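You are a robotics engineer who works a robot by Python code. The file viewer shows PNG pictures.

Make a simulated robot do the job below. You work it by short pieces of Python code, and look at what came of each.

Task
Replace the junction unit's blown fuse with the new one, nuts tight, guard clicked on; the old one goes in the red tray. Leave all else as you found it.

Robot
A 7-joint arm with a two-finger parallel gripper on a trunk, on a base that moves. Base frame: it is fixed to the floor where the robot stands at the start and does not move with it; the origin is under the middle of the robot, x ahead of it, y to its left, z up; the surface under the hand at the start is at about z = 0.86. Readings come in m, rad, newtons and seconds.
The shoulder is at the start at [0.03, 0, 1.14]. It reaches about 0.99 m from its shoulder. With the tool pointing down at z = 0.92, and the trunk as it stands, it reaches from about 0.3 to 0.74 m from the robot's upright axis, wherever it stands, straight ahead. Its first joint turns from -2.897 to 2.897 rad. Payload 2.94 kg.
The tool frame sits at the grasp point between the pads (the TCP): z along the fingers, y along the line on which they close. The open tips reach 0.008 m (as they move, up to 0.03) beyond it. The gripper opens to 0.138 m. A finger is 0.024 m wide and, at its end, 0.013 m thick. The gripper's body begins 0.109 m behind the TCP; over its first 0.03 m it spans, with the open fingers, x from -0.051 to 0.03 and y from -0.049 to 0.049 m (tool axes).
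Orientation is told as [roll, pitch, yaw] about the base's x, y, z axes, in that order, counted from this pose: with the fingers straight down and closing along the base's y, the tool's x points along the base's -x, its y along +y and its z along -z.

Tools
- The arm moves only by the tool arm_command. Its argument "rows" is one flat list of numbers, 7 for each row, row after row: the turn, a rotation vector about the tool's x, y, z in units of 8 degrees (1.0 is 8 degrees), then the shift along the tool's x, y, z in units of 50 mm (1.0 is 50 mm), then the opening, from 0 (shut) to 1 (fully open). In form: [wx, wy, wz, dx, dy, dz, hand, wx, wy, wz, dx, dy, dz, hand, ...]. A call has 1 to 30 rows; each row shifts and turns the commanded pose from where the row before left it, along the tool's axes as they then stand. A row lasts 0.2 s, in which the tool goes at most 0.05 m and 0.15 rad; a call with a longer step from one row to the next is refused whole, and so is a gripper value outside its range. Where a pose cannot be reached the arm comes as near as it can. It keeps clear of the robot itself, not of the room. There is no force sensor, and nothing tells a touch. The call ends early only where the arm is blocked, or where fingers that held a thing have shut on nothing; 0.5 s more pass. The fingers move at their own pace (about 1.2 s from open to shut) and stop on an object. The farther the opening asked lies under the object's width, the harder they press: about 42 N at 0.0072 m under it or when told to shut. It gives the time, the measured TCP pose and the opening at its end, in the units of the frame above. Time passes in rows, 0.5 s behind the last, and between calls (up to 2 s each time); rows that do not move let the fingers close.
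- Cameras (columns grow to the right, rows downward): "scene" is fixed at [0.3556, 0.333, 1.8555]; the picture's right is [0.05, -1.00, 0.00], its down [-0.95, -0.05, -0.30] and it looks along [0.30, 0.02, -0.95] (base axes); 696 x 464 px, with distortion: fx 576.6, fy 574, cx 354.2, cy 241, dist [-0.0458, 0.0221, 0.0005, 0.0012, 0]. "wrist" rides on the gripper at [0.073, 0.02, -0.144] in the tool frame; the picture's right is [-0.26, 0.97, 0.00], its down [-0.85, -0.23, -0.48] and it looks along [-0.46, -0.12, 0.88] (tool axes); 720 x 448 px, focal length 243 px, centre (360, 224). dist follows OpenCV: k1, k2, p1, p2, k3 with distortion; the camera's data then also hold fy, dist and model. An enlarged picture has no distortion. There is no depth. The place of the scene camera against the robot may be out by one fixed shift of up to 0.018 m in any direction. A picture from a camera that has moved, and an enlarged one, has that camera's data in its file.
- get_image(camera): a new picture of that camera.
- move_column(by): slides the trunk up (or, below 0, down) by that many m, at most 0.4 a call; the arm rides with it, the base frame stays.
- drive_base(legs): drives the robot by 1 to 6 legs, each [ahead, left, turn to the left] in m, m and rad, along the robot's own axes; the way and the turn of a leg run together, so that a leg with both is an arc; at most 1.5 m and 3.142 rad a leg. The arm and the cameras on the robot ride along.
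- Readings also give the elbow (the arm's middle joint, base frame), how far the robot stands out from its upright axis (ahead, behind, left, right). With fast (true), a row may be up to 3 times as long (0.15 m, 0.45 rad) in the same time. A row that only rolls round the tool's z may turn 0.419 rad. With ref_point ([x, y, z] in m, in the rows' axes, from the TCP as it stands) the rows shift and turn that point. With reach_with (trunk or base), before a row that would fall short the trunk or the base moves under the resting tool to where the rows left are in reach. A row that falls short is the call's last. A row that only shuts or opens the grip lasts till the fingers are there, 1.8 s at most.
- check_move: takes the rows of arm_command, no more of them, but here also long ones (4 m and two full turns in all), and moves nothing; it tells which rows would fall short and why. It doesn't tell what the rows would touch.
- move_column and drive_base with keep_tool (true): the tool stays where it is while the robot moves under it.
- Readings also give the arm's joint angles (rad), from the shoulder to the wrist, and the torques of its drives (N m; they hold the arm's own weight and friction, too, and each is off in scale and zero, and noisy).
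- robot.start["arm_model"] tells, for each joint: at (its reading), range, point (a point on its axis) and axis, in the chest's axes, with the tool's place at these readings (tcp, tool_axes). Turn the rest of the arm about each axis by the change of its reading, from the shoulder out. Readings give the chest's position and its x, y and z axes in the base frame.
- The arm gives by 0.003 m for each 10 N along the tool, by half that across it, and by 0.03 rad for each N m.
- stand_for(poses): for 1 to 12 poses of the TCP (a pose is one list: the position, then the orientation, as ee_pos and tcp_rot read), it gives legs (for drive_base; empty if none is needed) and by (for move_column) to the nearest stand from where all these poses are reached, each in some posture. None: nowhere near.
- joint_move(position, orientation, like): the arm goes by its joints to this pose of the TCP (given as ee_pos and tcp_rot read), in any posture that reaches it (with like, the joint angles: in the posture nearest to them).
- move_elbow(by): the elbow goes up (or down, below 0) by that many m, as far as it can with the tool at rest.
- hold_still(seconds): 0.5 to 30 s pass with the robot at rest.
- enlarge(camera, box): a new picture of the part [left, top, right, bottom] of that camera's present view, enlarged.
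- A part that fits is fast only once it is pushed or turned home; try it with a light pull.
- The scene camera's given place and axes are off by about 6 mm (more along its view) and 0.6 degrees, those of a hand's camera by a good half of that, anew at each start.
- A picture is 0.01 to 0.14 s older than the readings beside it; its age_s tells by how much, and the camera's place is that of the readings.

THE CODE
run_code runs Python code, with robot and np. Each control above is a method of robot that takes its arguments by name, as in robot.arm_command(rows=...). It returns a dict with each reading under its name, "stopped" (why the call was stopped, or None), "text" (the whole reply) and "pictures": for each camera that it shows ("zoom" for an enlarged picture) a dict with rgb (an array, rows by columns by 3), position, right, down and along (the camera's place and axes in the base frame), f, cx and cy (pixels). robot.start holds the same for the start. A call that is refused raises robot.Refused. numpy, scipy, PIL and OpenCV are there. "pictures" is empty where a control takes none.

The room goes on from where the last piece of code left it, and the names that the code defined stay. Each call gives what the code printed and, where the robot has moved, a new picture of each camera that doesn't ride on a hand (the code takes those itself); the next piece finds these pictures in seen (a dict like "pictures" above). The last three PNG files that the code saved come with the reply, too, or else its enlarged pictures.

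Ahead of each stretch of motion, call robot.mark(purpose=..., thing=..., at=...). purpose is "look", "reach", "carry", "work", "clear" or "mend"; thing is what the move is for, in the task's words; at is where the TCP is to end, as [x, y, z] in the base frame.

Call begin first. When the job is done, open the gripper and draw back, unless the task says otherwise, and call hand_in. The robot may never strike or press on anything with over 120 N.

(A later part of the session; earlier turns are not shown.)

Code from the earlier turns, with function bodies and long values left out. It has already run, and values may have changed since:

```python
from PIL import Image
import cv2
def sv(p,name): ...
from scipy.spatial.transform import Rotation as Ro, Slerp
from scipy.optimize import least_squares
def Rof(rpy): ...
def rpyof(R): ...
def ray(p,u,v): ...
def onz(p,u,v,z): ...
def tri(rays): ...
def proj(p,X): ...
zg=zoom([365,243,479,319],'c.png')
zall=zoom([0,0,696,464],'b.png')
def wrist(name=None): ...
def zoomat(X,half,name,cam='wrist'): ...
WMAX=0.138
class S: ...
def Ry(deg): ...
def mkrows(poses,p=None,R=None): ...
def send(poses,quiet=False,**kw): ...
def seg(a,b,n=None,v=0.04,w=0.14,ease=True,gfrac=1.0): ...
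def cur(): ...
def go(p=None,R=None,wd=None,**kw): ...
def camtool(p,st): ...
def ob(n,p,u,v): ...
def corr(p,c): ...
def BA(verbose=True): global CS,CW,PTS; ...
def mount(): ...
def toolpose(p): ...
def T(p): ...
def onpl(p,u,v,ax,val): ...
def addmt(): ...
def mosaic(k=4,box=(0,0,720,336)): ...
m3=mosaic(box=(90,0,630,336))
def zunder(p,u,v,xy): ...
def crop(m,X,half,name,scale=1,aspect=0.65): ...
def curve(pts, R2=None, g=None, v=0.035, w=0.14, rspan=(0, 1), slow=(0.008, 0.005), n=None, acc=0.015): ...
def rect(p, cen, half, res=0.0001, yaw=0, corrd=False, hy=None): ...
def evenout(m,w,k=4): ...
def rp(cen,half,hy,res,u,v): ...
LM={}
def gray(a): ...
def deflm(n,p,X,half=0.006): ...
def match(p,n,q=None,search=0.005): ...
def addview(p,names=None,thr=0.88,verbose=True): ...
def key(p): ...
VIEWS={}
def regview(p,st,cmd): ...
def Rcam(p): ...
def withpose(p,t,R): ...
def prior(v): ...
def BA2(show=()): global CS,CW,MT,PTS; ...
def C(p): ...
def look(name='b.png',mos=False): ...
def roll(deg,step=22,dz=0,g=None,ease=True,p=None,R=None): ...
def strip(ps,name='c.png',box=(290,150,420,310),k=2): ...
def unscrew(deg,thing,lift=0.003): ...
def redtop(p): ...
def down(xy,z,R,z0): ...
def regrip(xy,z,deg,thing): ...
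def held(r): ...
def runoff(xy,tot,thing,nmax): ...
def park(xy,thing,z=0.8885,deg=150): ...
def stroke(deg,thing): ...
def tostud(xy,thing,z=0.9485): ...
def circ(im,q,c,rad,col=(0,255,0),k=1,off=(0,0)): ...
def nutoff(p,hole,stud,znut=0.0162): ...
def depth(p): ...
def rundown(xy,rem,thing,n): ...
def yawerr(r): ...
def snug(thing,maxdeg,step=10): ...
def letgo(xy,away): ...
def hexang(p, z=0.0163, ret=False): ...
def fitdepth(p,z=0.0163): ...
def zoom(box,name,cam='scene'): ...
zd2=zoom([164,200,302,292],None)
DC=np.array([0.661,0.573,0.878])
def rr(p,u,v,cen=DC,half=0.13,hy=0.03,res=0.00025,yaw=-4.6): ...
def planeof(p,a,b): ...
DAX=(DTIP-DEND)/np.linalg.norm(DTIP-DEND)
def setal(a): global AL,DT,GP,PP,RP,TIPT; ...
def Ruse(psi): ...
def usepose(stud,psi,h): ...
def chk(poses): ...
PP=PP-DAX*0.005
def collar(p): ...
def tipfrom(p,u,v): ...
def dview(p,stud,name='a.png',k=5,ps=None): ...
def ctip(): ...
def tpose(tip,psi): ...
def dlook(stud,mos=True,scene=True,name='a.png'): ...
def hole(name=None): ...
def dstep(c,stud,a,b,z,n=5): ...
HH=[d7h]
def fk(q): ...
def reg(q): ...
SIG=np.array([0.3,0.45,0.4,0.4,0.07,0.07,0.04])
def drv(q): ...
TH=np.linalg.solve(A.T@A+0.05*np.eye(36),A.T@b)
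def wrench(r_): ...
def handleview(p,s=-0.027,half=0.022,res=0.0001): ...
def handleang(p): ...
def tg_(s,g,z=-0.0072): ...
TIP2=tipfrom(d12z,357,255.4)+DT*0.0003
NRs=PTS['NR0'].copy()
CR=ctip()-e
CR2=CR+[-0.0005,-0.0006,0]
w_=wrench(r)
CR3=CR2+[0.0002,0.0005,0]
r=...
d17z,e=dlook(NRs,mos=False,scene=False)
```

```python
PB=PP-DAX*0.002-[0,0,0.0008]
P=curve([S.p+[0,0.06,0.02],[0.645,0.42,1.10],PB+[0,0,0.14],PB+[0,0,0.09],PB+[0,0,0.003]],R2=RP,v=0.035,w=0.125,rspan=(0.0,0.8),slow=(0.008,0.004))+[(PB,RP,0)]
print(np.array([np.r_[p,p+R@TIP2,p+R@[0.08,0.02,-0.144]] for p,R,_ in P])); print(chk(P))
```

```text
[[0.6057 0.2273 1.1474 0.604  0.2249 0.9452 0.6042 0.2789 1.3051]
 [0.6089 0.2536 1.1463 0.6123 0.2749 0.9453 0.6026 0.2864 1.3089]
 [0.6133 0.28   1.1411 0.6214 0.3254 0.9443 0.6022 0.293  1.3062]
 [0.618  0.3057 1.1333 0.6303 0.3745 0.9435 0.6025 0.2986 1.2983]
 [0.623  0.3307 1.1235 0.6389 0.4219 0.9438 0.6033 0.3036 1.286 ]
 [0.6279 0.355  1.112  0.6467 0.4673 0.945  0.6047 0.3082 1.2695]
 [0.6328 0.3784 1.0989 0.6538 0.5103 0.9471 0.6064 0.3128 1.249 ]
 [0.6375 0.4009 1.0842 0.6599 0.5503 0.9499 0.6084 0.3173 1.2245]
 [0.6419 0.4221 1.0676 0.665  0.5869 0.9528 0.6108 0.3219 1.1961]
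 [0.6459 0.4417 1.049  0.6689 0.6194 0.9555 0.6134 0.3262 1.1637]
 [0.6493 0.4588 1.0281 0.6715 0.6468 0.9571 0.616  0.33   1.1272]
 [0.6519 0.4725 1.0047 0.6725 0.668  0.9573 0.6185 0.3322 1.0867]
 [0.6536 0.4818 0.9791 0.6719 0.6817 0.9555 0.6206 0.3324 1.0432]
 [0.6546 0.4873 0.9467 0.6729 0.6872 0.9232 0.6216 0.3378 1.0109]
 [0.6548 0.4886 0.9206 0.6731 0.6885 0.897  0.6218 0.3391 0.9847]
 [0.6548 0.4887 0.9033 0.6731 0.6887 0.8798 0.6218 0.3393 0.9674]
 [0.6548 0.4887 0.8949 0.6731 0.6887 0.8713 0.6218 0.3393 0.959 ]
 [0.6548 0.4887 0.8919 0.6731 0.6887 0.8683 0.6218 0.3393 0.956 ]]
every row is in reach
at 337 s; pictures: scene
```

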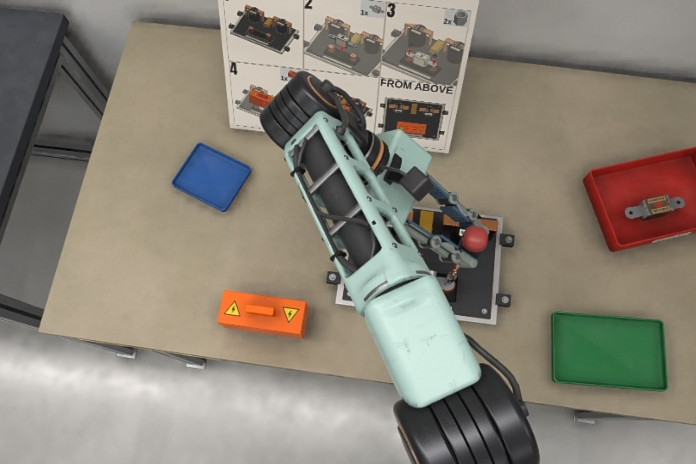

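```python
robot.mark(purpose='carry',thing='nut driver',at=list(PB))
r=send(P); print(wrench(r))
if not r['stopped'] and np.linalg.norm(np.array(r['ee_pos'])-PB)<0.004:
    g=0.044/WMAX
    robot.mark(purpose='clear',thing='nut driver',at=list(PB+[0,0,0.04]))
    r=send([(PB,RP,g),(PB+[0,0,0.012],RP,g),(PB+[0,0,0.04],RP,g)])
wrist('a.png')
zs10=zoom([378,252,462,308],'b.png'); zd4=zoom([164,200,302,292],None)
Image.fromarray(np.vstack([rect(p,DC,0.13,res=0.00025,yaw=-4.6,hy=0.03) for p in (zd2,zd4)])).save('c.png')
```

```text
t 341.5 pos [0.6558, 0.4867, 0.8914] err mm [ 1.  -2.  -0.5] rot err mrad [-0. -3.  4.] w 0.0337 stopped None
   q [0.021, 0.977, 0.583, 1.525, 0.309, 0.487, -1.475] tau [-2.91, -16.34, 5.04, -6.88, 0.6, 0.01, 0.0]
(array([-0.13,  0.23, -1.51,  0.06]), array([0.26, 0.55, 0.49, 0.07]), 1.6)
t 342.8 pos [0.655, 0.4863, 0.9289] err mm [ 0.2 -2.4 -3. ] rot err mrad [ 1. -4.  3.] w 0.0438 stopped None
   q [0.026, 0.897, 0.586, 1.536, 0.311, 0.541, -1.431] tau [-3.46, -15.47, 4.88, -7.58, 0.66, -0.02, -0.06]
at 343 s; pictures: scene, a.png, b.png, c.png
```

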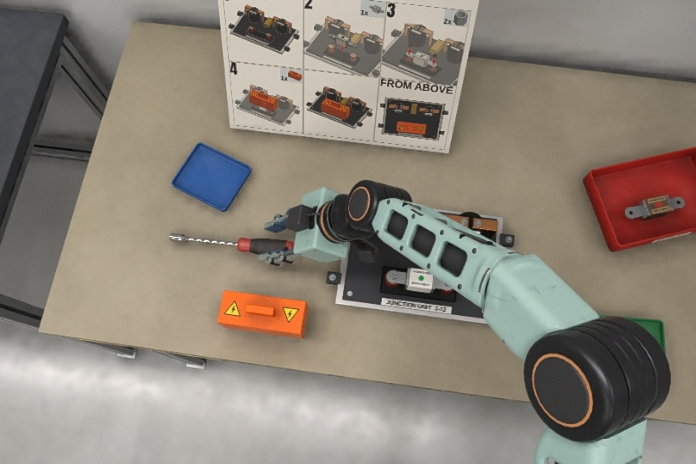

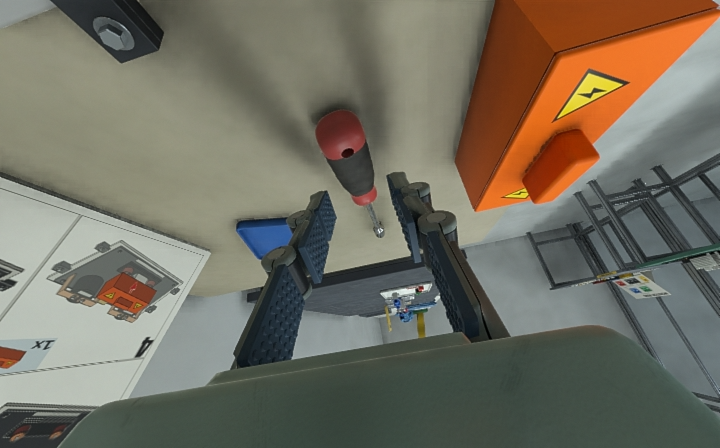

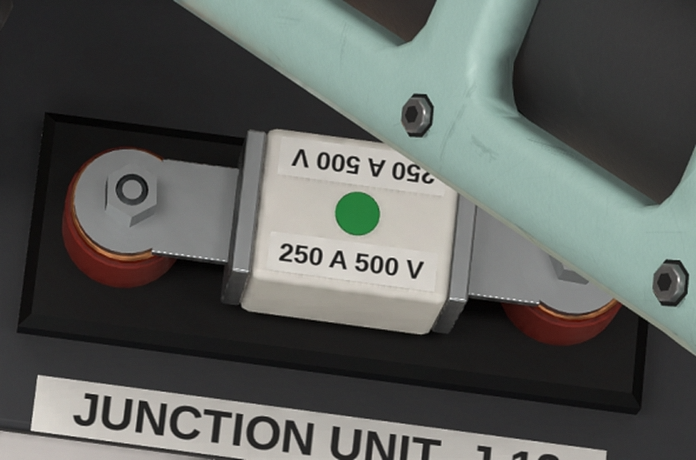

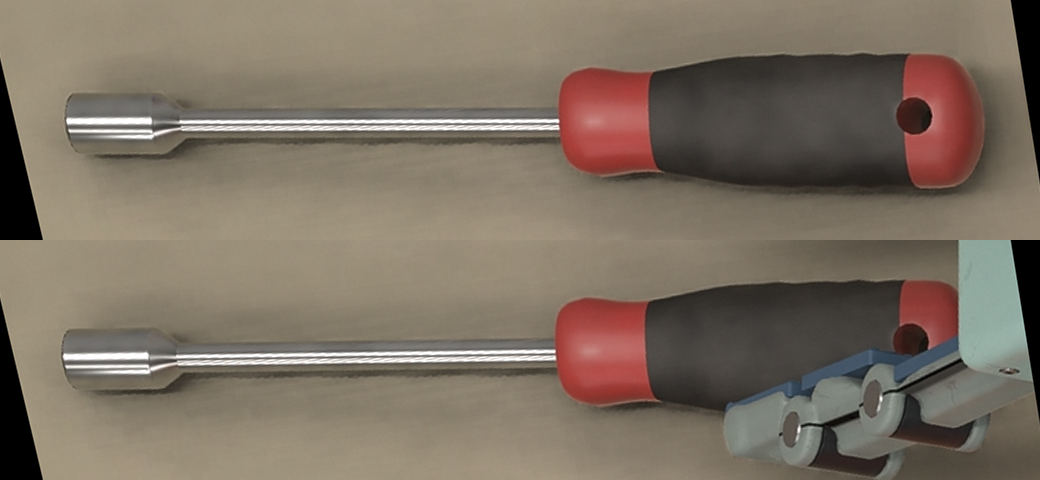

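```python
hv=np.array([0.535,0.5005,0.975])
P=curve([S.p+[0,0,0.075],[0.56,0.5,1.02],hv+[0,0,0.03],hv],R2=Ry(85),g=0.03/WMAX,v=0.03,w=0.13,rspan=(0,0.9))
print(np.array([np.r_[p,p+R@[0,0.035,0.027]] for p,R,_ in P])); ck=chk(P); print(ck)
if 'every row' in ck:
    robot.mark(purpose='reach',thing='guard',at=[0.535,0.5,0.948])
    r=send(P); g1=look(None,mos=True); mg1=S.m; wrist('a.png')
    zs11=zoom([378,252,462,308],'b.png')
    t,R=prior(VIEWS[key(g1)]); print(t,np.degrees(rpyof(R)),PTS['G2'],PTS['t2'])
    Image.fromarray(np.vstack([rect(mg1,[t[0],t[1],PTS['G2'][2]],0.08,res=0.0002,yaw=-5,hy=0.035),rect(m3,[*VIEWS[key(m3)]['fit'][0][:2],PTS['t2'][2]],0.08,res=0.0002,yaw=-5,hy=0.035)])).save('c.png')
```

```text
[[0.6534 0.4889 0.9462 0.6199 0.5072 0.924 ]
 [0.6431 0.4901 0.9705 0.6094 0.5059 0.9467]
 [0.6227 0.4924 0.9901 0.5887 0.5053 0.965 ]
 [0.5969 0.4951 1.0017 0.5626 0.505  0.9756]
 [0.5688 0.4979 1.005  0.5342 0.5046 0.9783]
 [0.5452 0.4999 0.9976 0.5104 0.5038 0.9707]
 [0.536  0.5005 0.9838 0.5011 0.5035 0.9568]
 [0.535  0.5005 0.975  0.5001 0.5036 0.948 ]]
every row is in reach
t 344.7 pos [0.5345, 0.4989, 0.9746] err mm [-0.5 -1.6 -0.4] rot err mrad [-4. -1.  0.] w 0.0297 stopped None
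   q [-0.627, 0.667, 0.166, 1.471, -0.126, 1.016, -0.658] tau [-2.62, -15.83, 0.8, -8.37, 0.29, 0.0, -0.08]
[('G2', 0.99, (0.1, 0.6))]
[0.5352 0.4996 0.9752] [-0.0566  0.1928 85.0506] [0.5358 0.4534 0.9188] [0.615  0.2081 0.933 ]
at 345 s; pictures: scene, a.png, b.png, c.png
```

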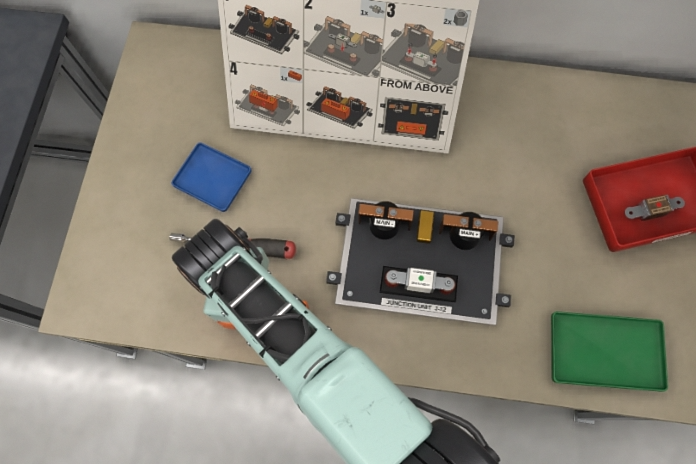

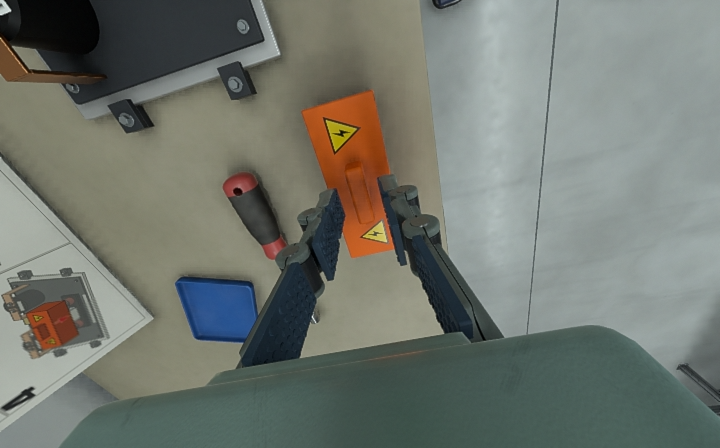

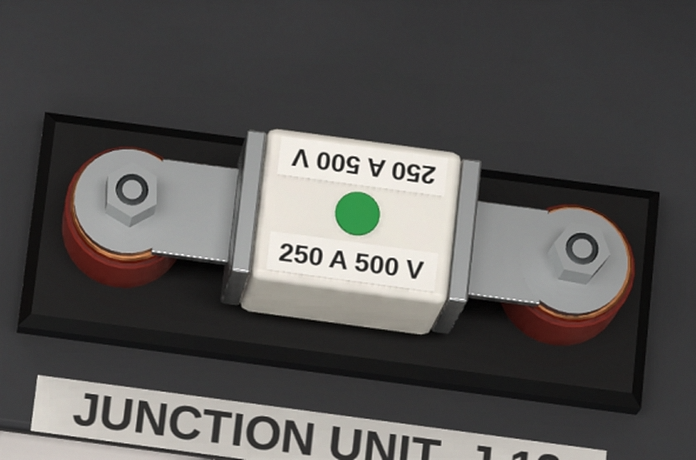

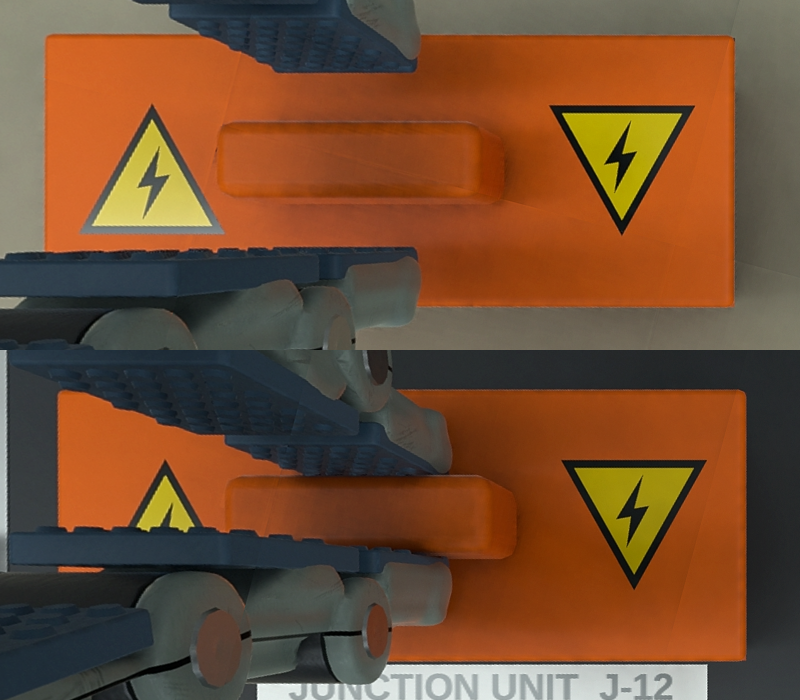

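```python
GG=np.array([0.5361,0.5023,0.9488]); g=0.024/WMAX
robot.mark(purpose='reach',thing='guard',at=list(GG))
r=send([(np.r_[GG[:2],z],S.R,g) for z in (0.966,0.955,0.9495,0.9488)]+[(GG,S.R,0)])
GB=[270,70,450,182]
g2=zoom(GB,'a.png','wrist')
def gloc():
    p=look(None); m=evenout(mosaic(box=(90,0,630,336)),wrist()); v=VIEWS[key(p)]; t0,R0_=prior(v); ms=[]
    for n in LM:
        if n in PTS and n!='G2':
            x=match(m,n)
            if x and x[0]>0.93: ms.append((n,x[1]))
    tm,Rm=mount()
    def f(x):
        R=Ro.from_rotvec(x[3:]).as_matrix()@R0_; q=corr(withpose(m,t0+x[:3]+R@tm,R@Rm),CW)
        return np.concatenate([x[:3]/0.0007,x[3:]/0.0012]+[(proj(q,PTS[n])-uv)/0.5 for n,uv in ms])
    s=least_squares(f,np.zeros(6),x_scale=0.001,loss='soft_l1',f_scale=2); v['fit']=(t0+s.x[:3],Ro.from_rotvec(s.x[3:]).as_matrix()@R0_)
    print('marks',[n for n,_ in ms],'tcp',v['fit'][0],np.degrees(rpyof(v['fit'][1]))); return m,v['fit']
if abs(r['width']-0.014)<0.001:
    G2=np.array([0.6044,0.2423,1.018])
    P=curve([S.p+[0,0,0.09],[0.545,0.47,1.05],[0.59,0.29,1.05],G2+[0,0,0.035],G2],v=0.035)
    print(np.array([p[0] for p in P]))
    robot.mark(purpose='carry',thing='guard',at=[*G2[:2],0.962])
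    r=send(P); mg2,(t,R)=gloc(); g3=zoom(GB,'b.png','wrist')
    zs12=zoom([365,233,479,319],'c.png')
```

```text
t 346.3 pos [0.536, 0.5016, 0.9485] err mm [-0.1 -0.7 -0.3] rot err mrad [-2. -1.  0.] w 0.0141 stopped None
   q [-0.63, 0.707, 0.162, 1.482, -0.133, 0.965, -0.651] tau [-2.79, -15.89, 1.05, -8.11, 0.19, 0.06, -0.09]
[[0.5362 0.5018 0.9638]
 [0.5377 0.4962 0.9923]
 [0.5431 0.4756 1.0185]
 [0.5508 0.4456 1.0328]
 [0.5592 0.4133 1.0402]
 [0.5677 0.3804 1.0443]
 [0.5763 0.3473 1.0462]
 [0.585  0.3142 1.0462]
 [0.5935 0.2819 1.0437]
 [0.6002 0.2571 1.0379]
 [0.6039 0.244  1.0269]
 [0.6044 0.2423 1.018 ]]
t 349.2 pos [0.6057, 0.242, 1.0177] err mm [ 1.3 -0.3 -0.3] rot err mrad [-4. -1.  0.] w 0.0141 stopped None
   q [-0.178, 0.452, 0.089, 1.691, -0.049, 0.998, -1.197] tau [-3.57, -13.75, -0.21, -8.91, 0.12, 0.03, 0.05]
marks ['M+a', 'M+b'] tcp [0.6056 0.2427 1.017 ] [-0.0779  0.2046 85.0985]
at 349 s; pictures: scene, a.png, b.png, c.png
```

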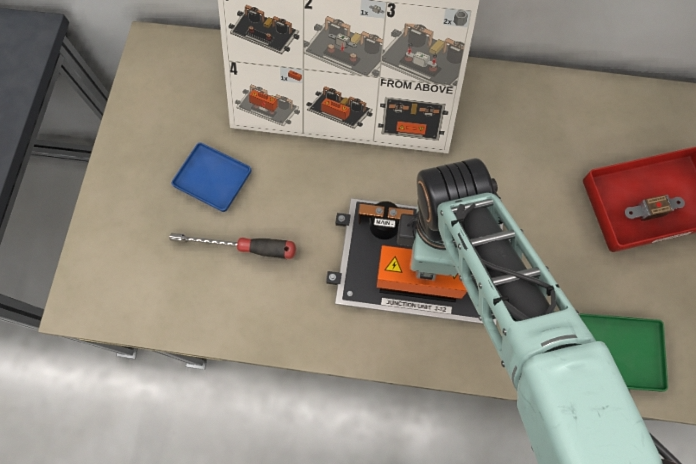

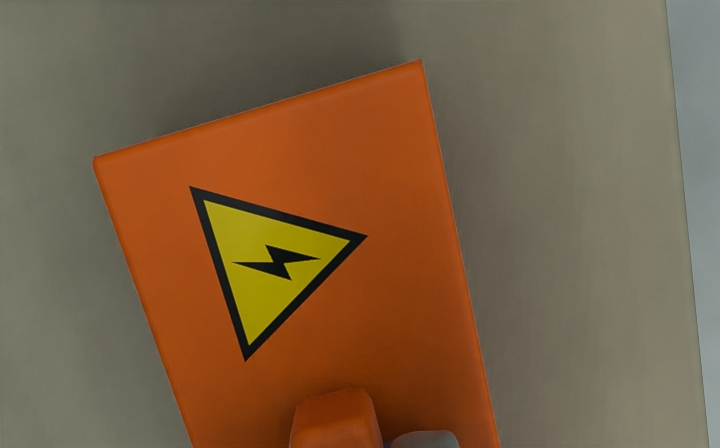

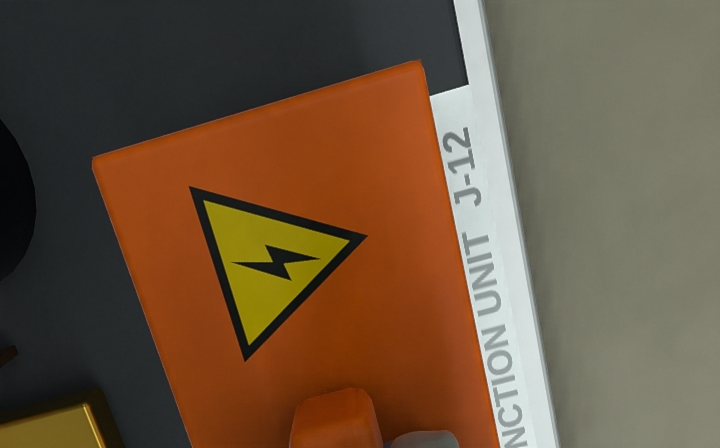

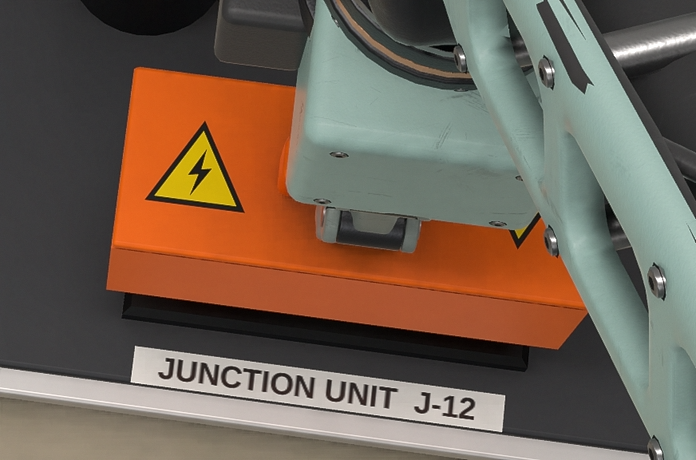

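```python
def goff(p,ps=None,sp=None):
    L=[(C(p),n,uv) for n,uv in (('t2b',(189,185)),('t2c',(368,236)),('t2',(245,362)))]
    t,R=VIEWS[key(p)]['fit']; dz=t[2]-0.0297-PTS['t2'][2]
    for q,n,uv in L+([(C(ps),n,uv) for n,uv in sp] if ps else []):
        print(n,((onz(q,*uv,PTS[n][2]+dz)-PTS[n])*1000).round(2))
goff(g3,zs12,(('t1c',(205,120)),('t1b',(145,200)),('t1',(245,213))))
```

```text
t2b [ 0.6   1.83 54.37]
t2c [ 0.73  1.91 54.37]
t2 [ 0.59  1.9  54.37]
t1c [ 0.74  1.87 54.37]
t1b [ 0.07  1.87 54.37]
t1 [ 0.18  1.83 54.37]
at 349 s; pictures: none, as the robot has not moved
```

```python
GS=G2+[-0.0004,-0.0018,-0.0544]
r=send([(GS+[0,0,z],S.R,0) for z in (0.049,0.038,0.025,0.015,0.011)])
mg3,(t,R)=gloc(); g4=zoom(GB,'b.png','wrist'); goff(g4); zs13=zoom([365,243,479,319],'c.png')
```

```text
t 350.5 pos [0.6058, 0.2388, 0.975] err mm [ 1.8 -1.7  0.4] rot err mrad [-4. -1.  0.] w 0.0141 stopped None
   q [-0.175, 0.511, 0.087, 1.737, -0.059, 0.895, -1.196] tau [-2.81, -14.63, -0.12, -8.22, 0.17, 0.0, -0.06]
marks ['M+a', 'M+b', 'L3'] tcp [0.6057 0.2402 0.9737] [-0.0673  0.1812 85.0744]
t2b [ 0.7  -0.75 11.07]
t2c [ 0.84 -0.66 11.07]
t2 [ 0.7  -0.68 11.07]
at 351 s; pictures: scene, b.png, c.png
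```

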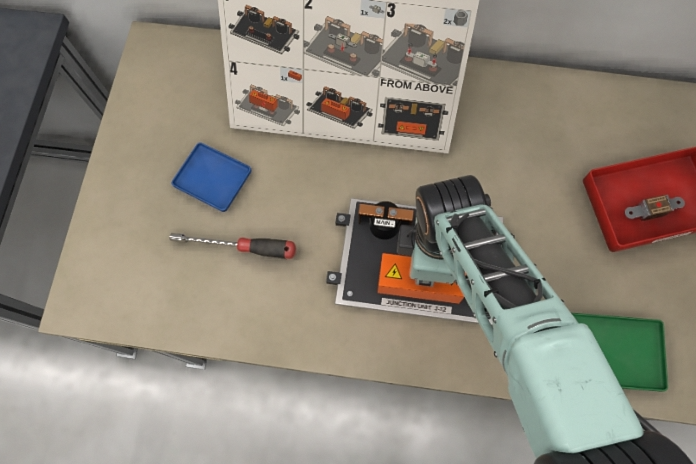

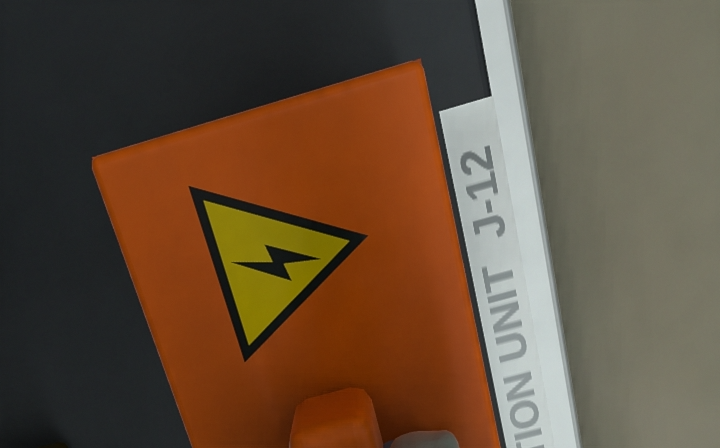

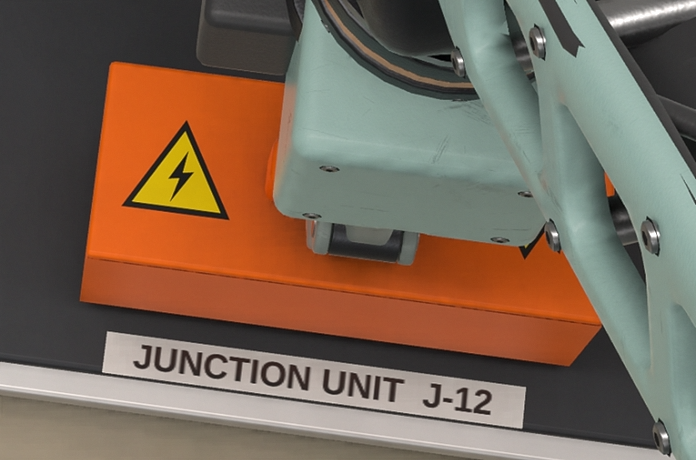

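```python
GS=GS+[-0.0005,0.0005,0]
def force(r_):
    q=r_['joint angles']; ax,pt,Rs,tcp,Rt=fk(q); res=np.array(r_['joint torques'])-reg(q)@TH[:35]; tip=tcp+Rt@[0,0,0.03]
    J=np.array([np.cross(ax[j],tip-pt[j]) for j in range(7)])/SIG[:,None]
    return np.linalg.lstsq(J,res/SIG,rcond=None)[0].round(1)
robot.mark(purpose='work',thing='guard',at=list(GS))
r=send([(GS+[0,0,z],S.R,0) for z in (0.008,0.005,0.002,-0.001,-0.004,-0.007)]); print('force',force(r))
mg4,(t,R)=gloc(); g5=zoom(GB,'b.png','wrist'); goff(g5); zs14=zoom([365,243,479,319],'c.png')
```

```text
t 351.9 pos [0.6033, 0.2404, 0.963] err mm [-0.2 -0.6  6.4] rot err mrad [-4. -1.  0.] w 0.0141 stopped None
   q [-0.176, 0.532, 0.087, 1.742, -0.061, 0.871, -1.19] tau [-2.58, -7.92, -0.25, -4.77, 0.3, -0.47, -0.17]
force [  1.6   0.6 -13.5]
marks ['M+a', 'M+b', 'L3'] tcp [0.6049 0.2409 0.963 ] [-0.0719  0.1879 85.0531]
t2b [-0.1  -0.07  0.31]
t2c [0.05 0.03 0.31]
t2 [-0.09  0.    0.31]
at 352 s; pictures: scene, b.png, c.png
```

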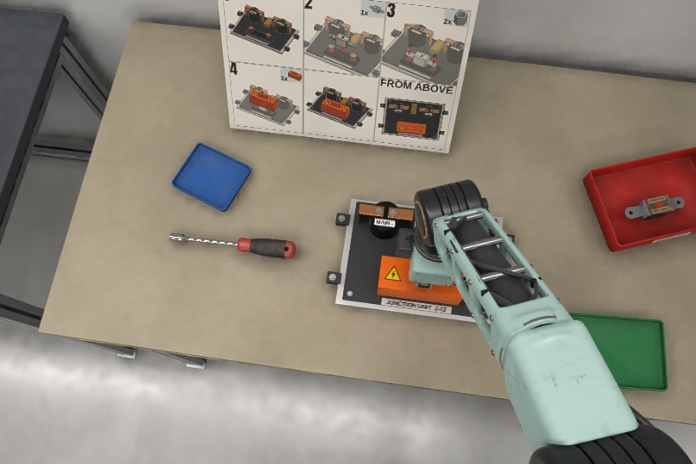

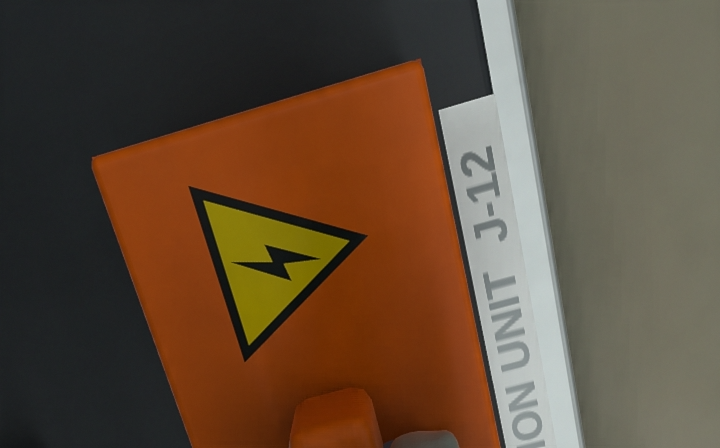

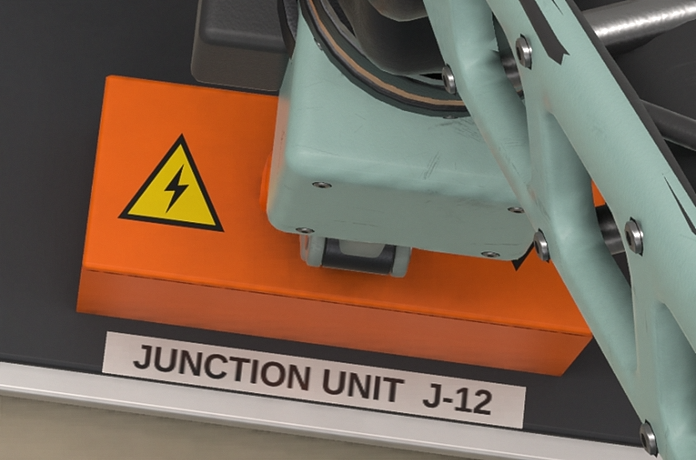

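```python
robot.mark(purpose='work',thing='guard',at=list(GS+[0,0,0.0025]))
r=send([(GS+[0,0,z],S.R,0) for z in (-0.002,0.001,0.0025)]); print('force',force(r))
mg5,(t,R)=gloc(); g6=zoom(GB,'b.png','wrist'); goff(g6); zs15=zoom([365,243,479,319],'c.png')
def shift(a,b,box):
    x0,y0,x1,y1=box; A=gray(a['rgb'])[y0:y1,x0:x1]; B=gray(b['rgb'])[y0:y1,x0:x1]
    return cv2.findTransformECC(A,B,np.eye(2,3,dtype=np.float32),cv2.MOTION_TRANSLATION)[1][:,2].round(2)
print('sticker shift px (1 mm rise = about 1 px): pressed',shift(zg,zs14,(110,125,232,240)),'pulled',shift(zg,zs15,(110,125,232,240)))
```

```text
t 352.7 pos [0.6033, 0.2404, 0.963] err mm [-0.2 -0.6 -3.1] rot err mrad [-2. -1.  0.] w 0.0141 stopped None
   q [-0.175, 0.525, 0.087, 1.749, -0.061, 0.869, -1.19] tau [-2.42, -16.58, -0.95, -9.24, -0.19, 0.29, 0.05]
force [-0.3 -1.7  5.3]
marks ['M+a', 'M+b'] tcp [0.6048 0.2408 0.963 ] [-0.0593  0.1523 85.1021]
t2b [-0.13 -0.11  0.35]
t2c [ 0.01 -0.04  0.35]
t2 [-0.14 -0.04  0.35]
sticker shift px (1 mm rise = about 1 px): pressed [0.01 0.01] pulled [ 0.02 -0.01]
at 353 s; pictures: scene, b.png, c.png
```

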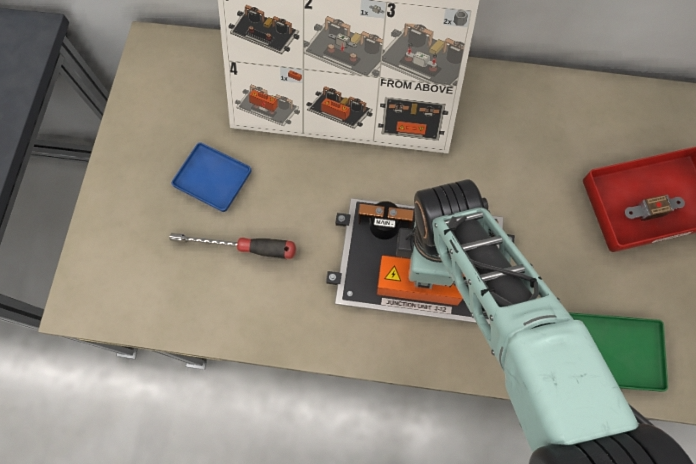

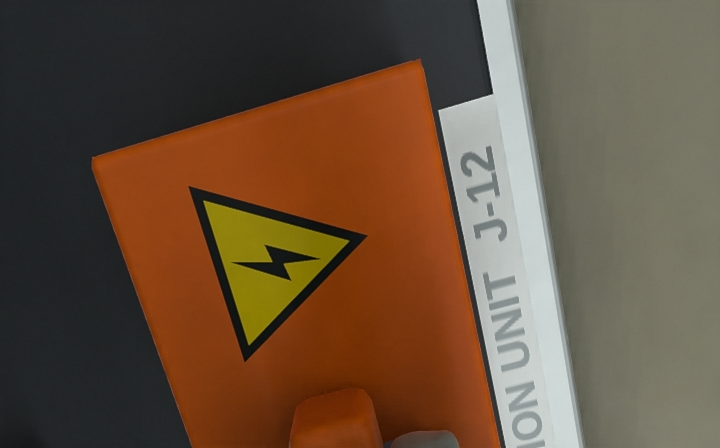

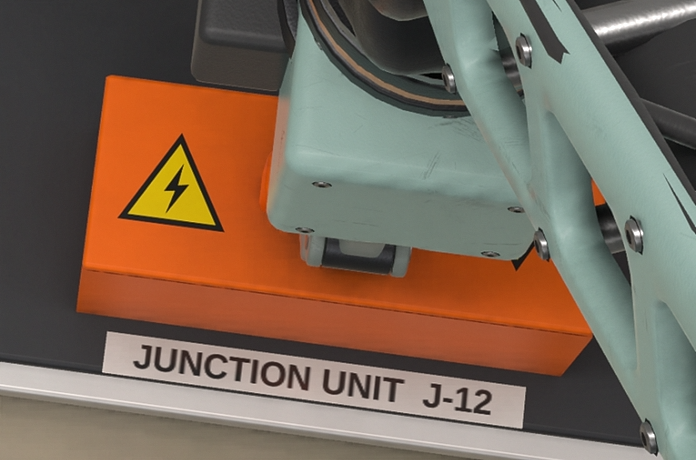

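```python
END=np.array([0.50,0.07,1.08])
robot.mark(purpose='clear',thing='guard',at=list(END))
P=[(S.p,S.R,0.04/WMAX)]+curve([S.p+[0,0,0.11],END],g=1.0,v=0.04)
print(chk(P)); r=send(P)
zf1=zoom([365,243,479,319],'a.png'); print(shift(zg,zf1,(110,125,232,240)),shift(zg,zf1,(460,160,590,280)))
zf2=zoom([0,0,696,464],None); Image.fromarray(np.hstack([zall['rgb'],zf2['rgb']])).save('b.png')
zoom([560,130,696,260],'c.png');
```

```text
every row is in reach
t 355.5 pos [0.4996, 0.0678, 1.079] err mm [-0.4 -2.2 -1. ] rot err mrad [ 2. -5.  1.] w 0.1379 stopped None
   q [0.124, 0.079, -0.014, 2.016, 0.003, 1.044, -1.621] tau [-3.24, -8.68, -0.16, -8.81, 0.11, 0.06, 0.03]
[-0.    0.01] [-0.01 -0.01]
at 356 s; pictures: scene, a.png, b.png, c.png
```

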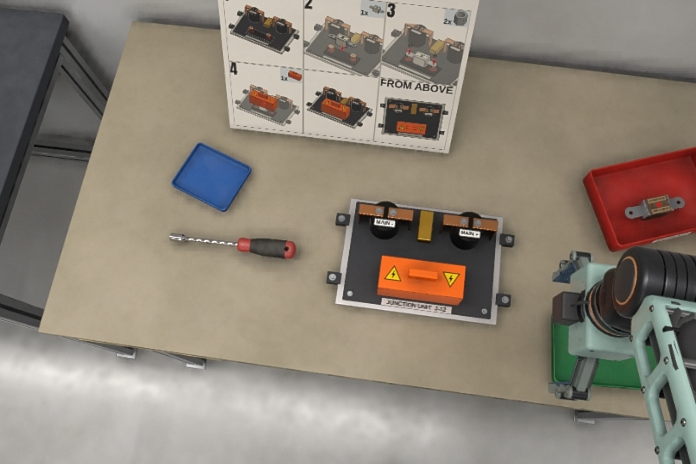

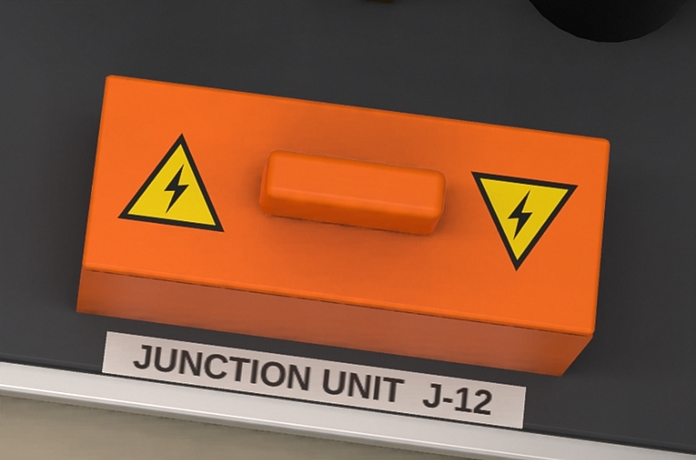

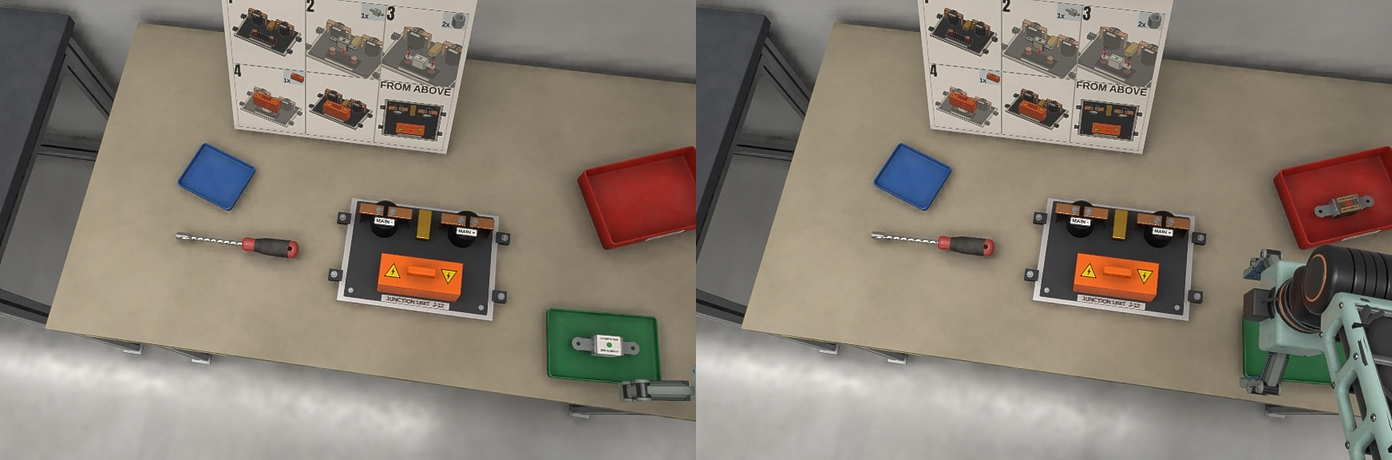

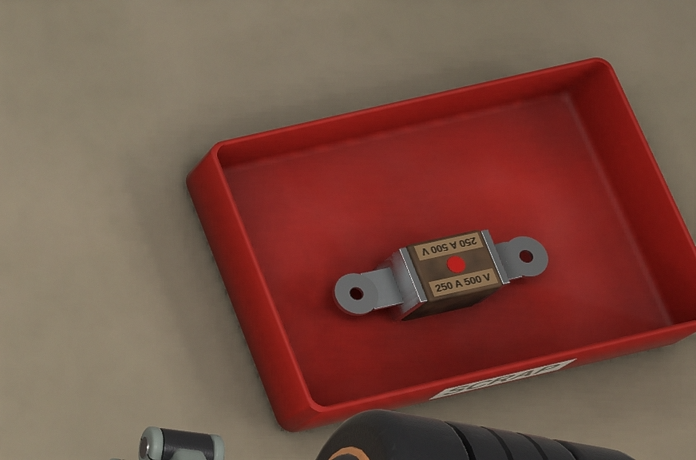

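Request:
hand_in()

```text
Handed in.
```

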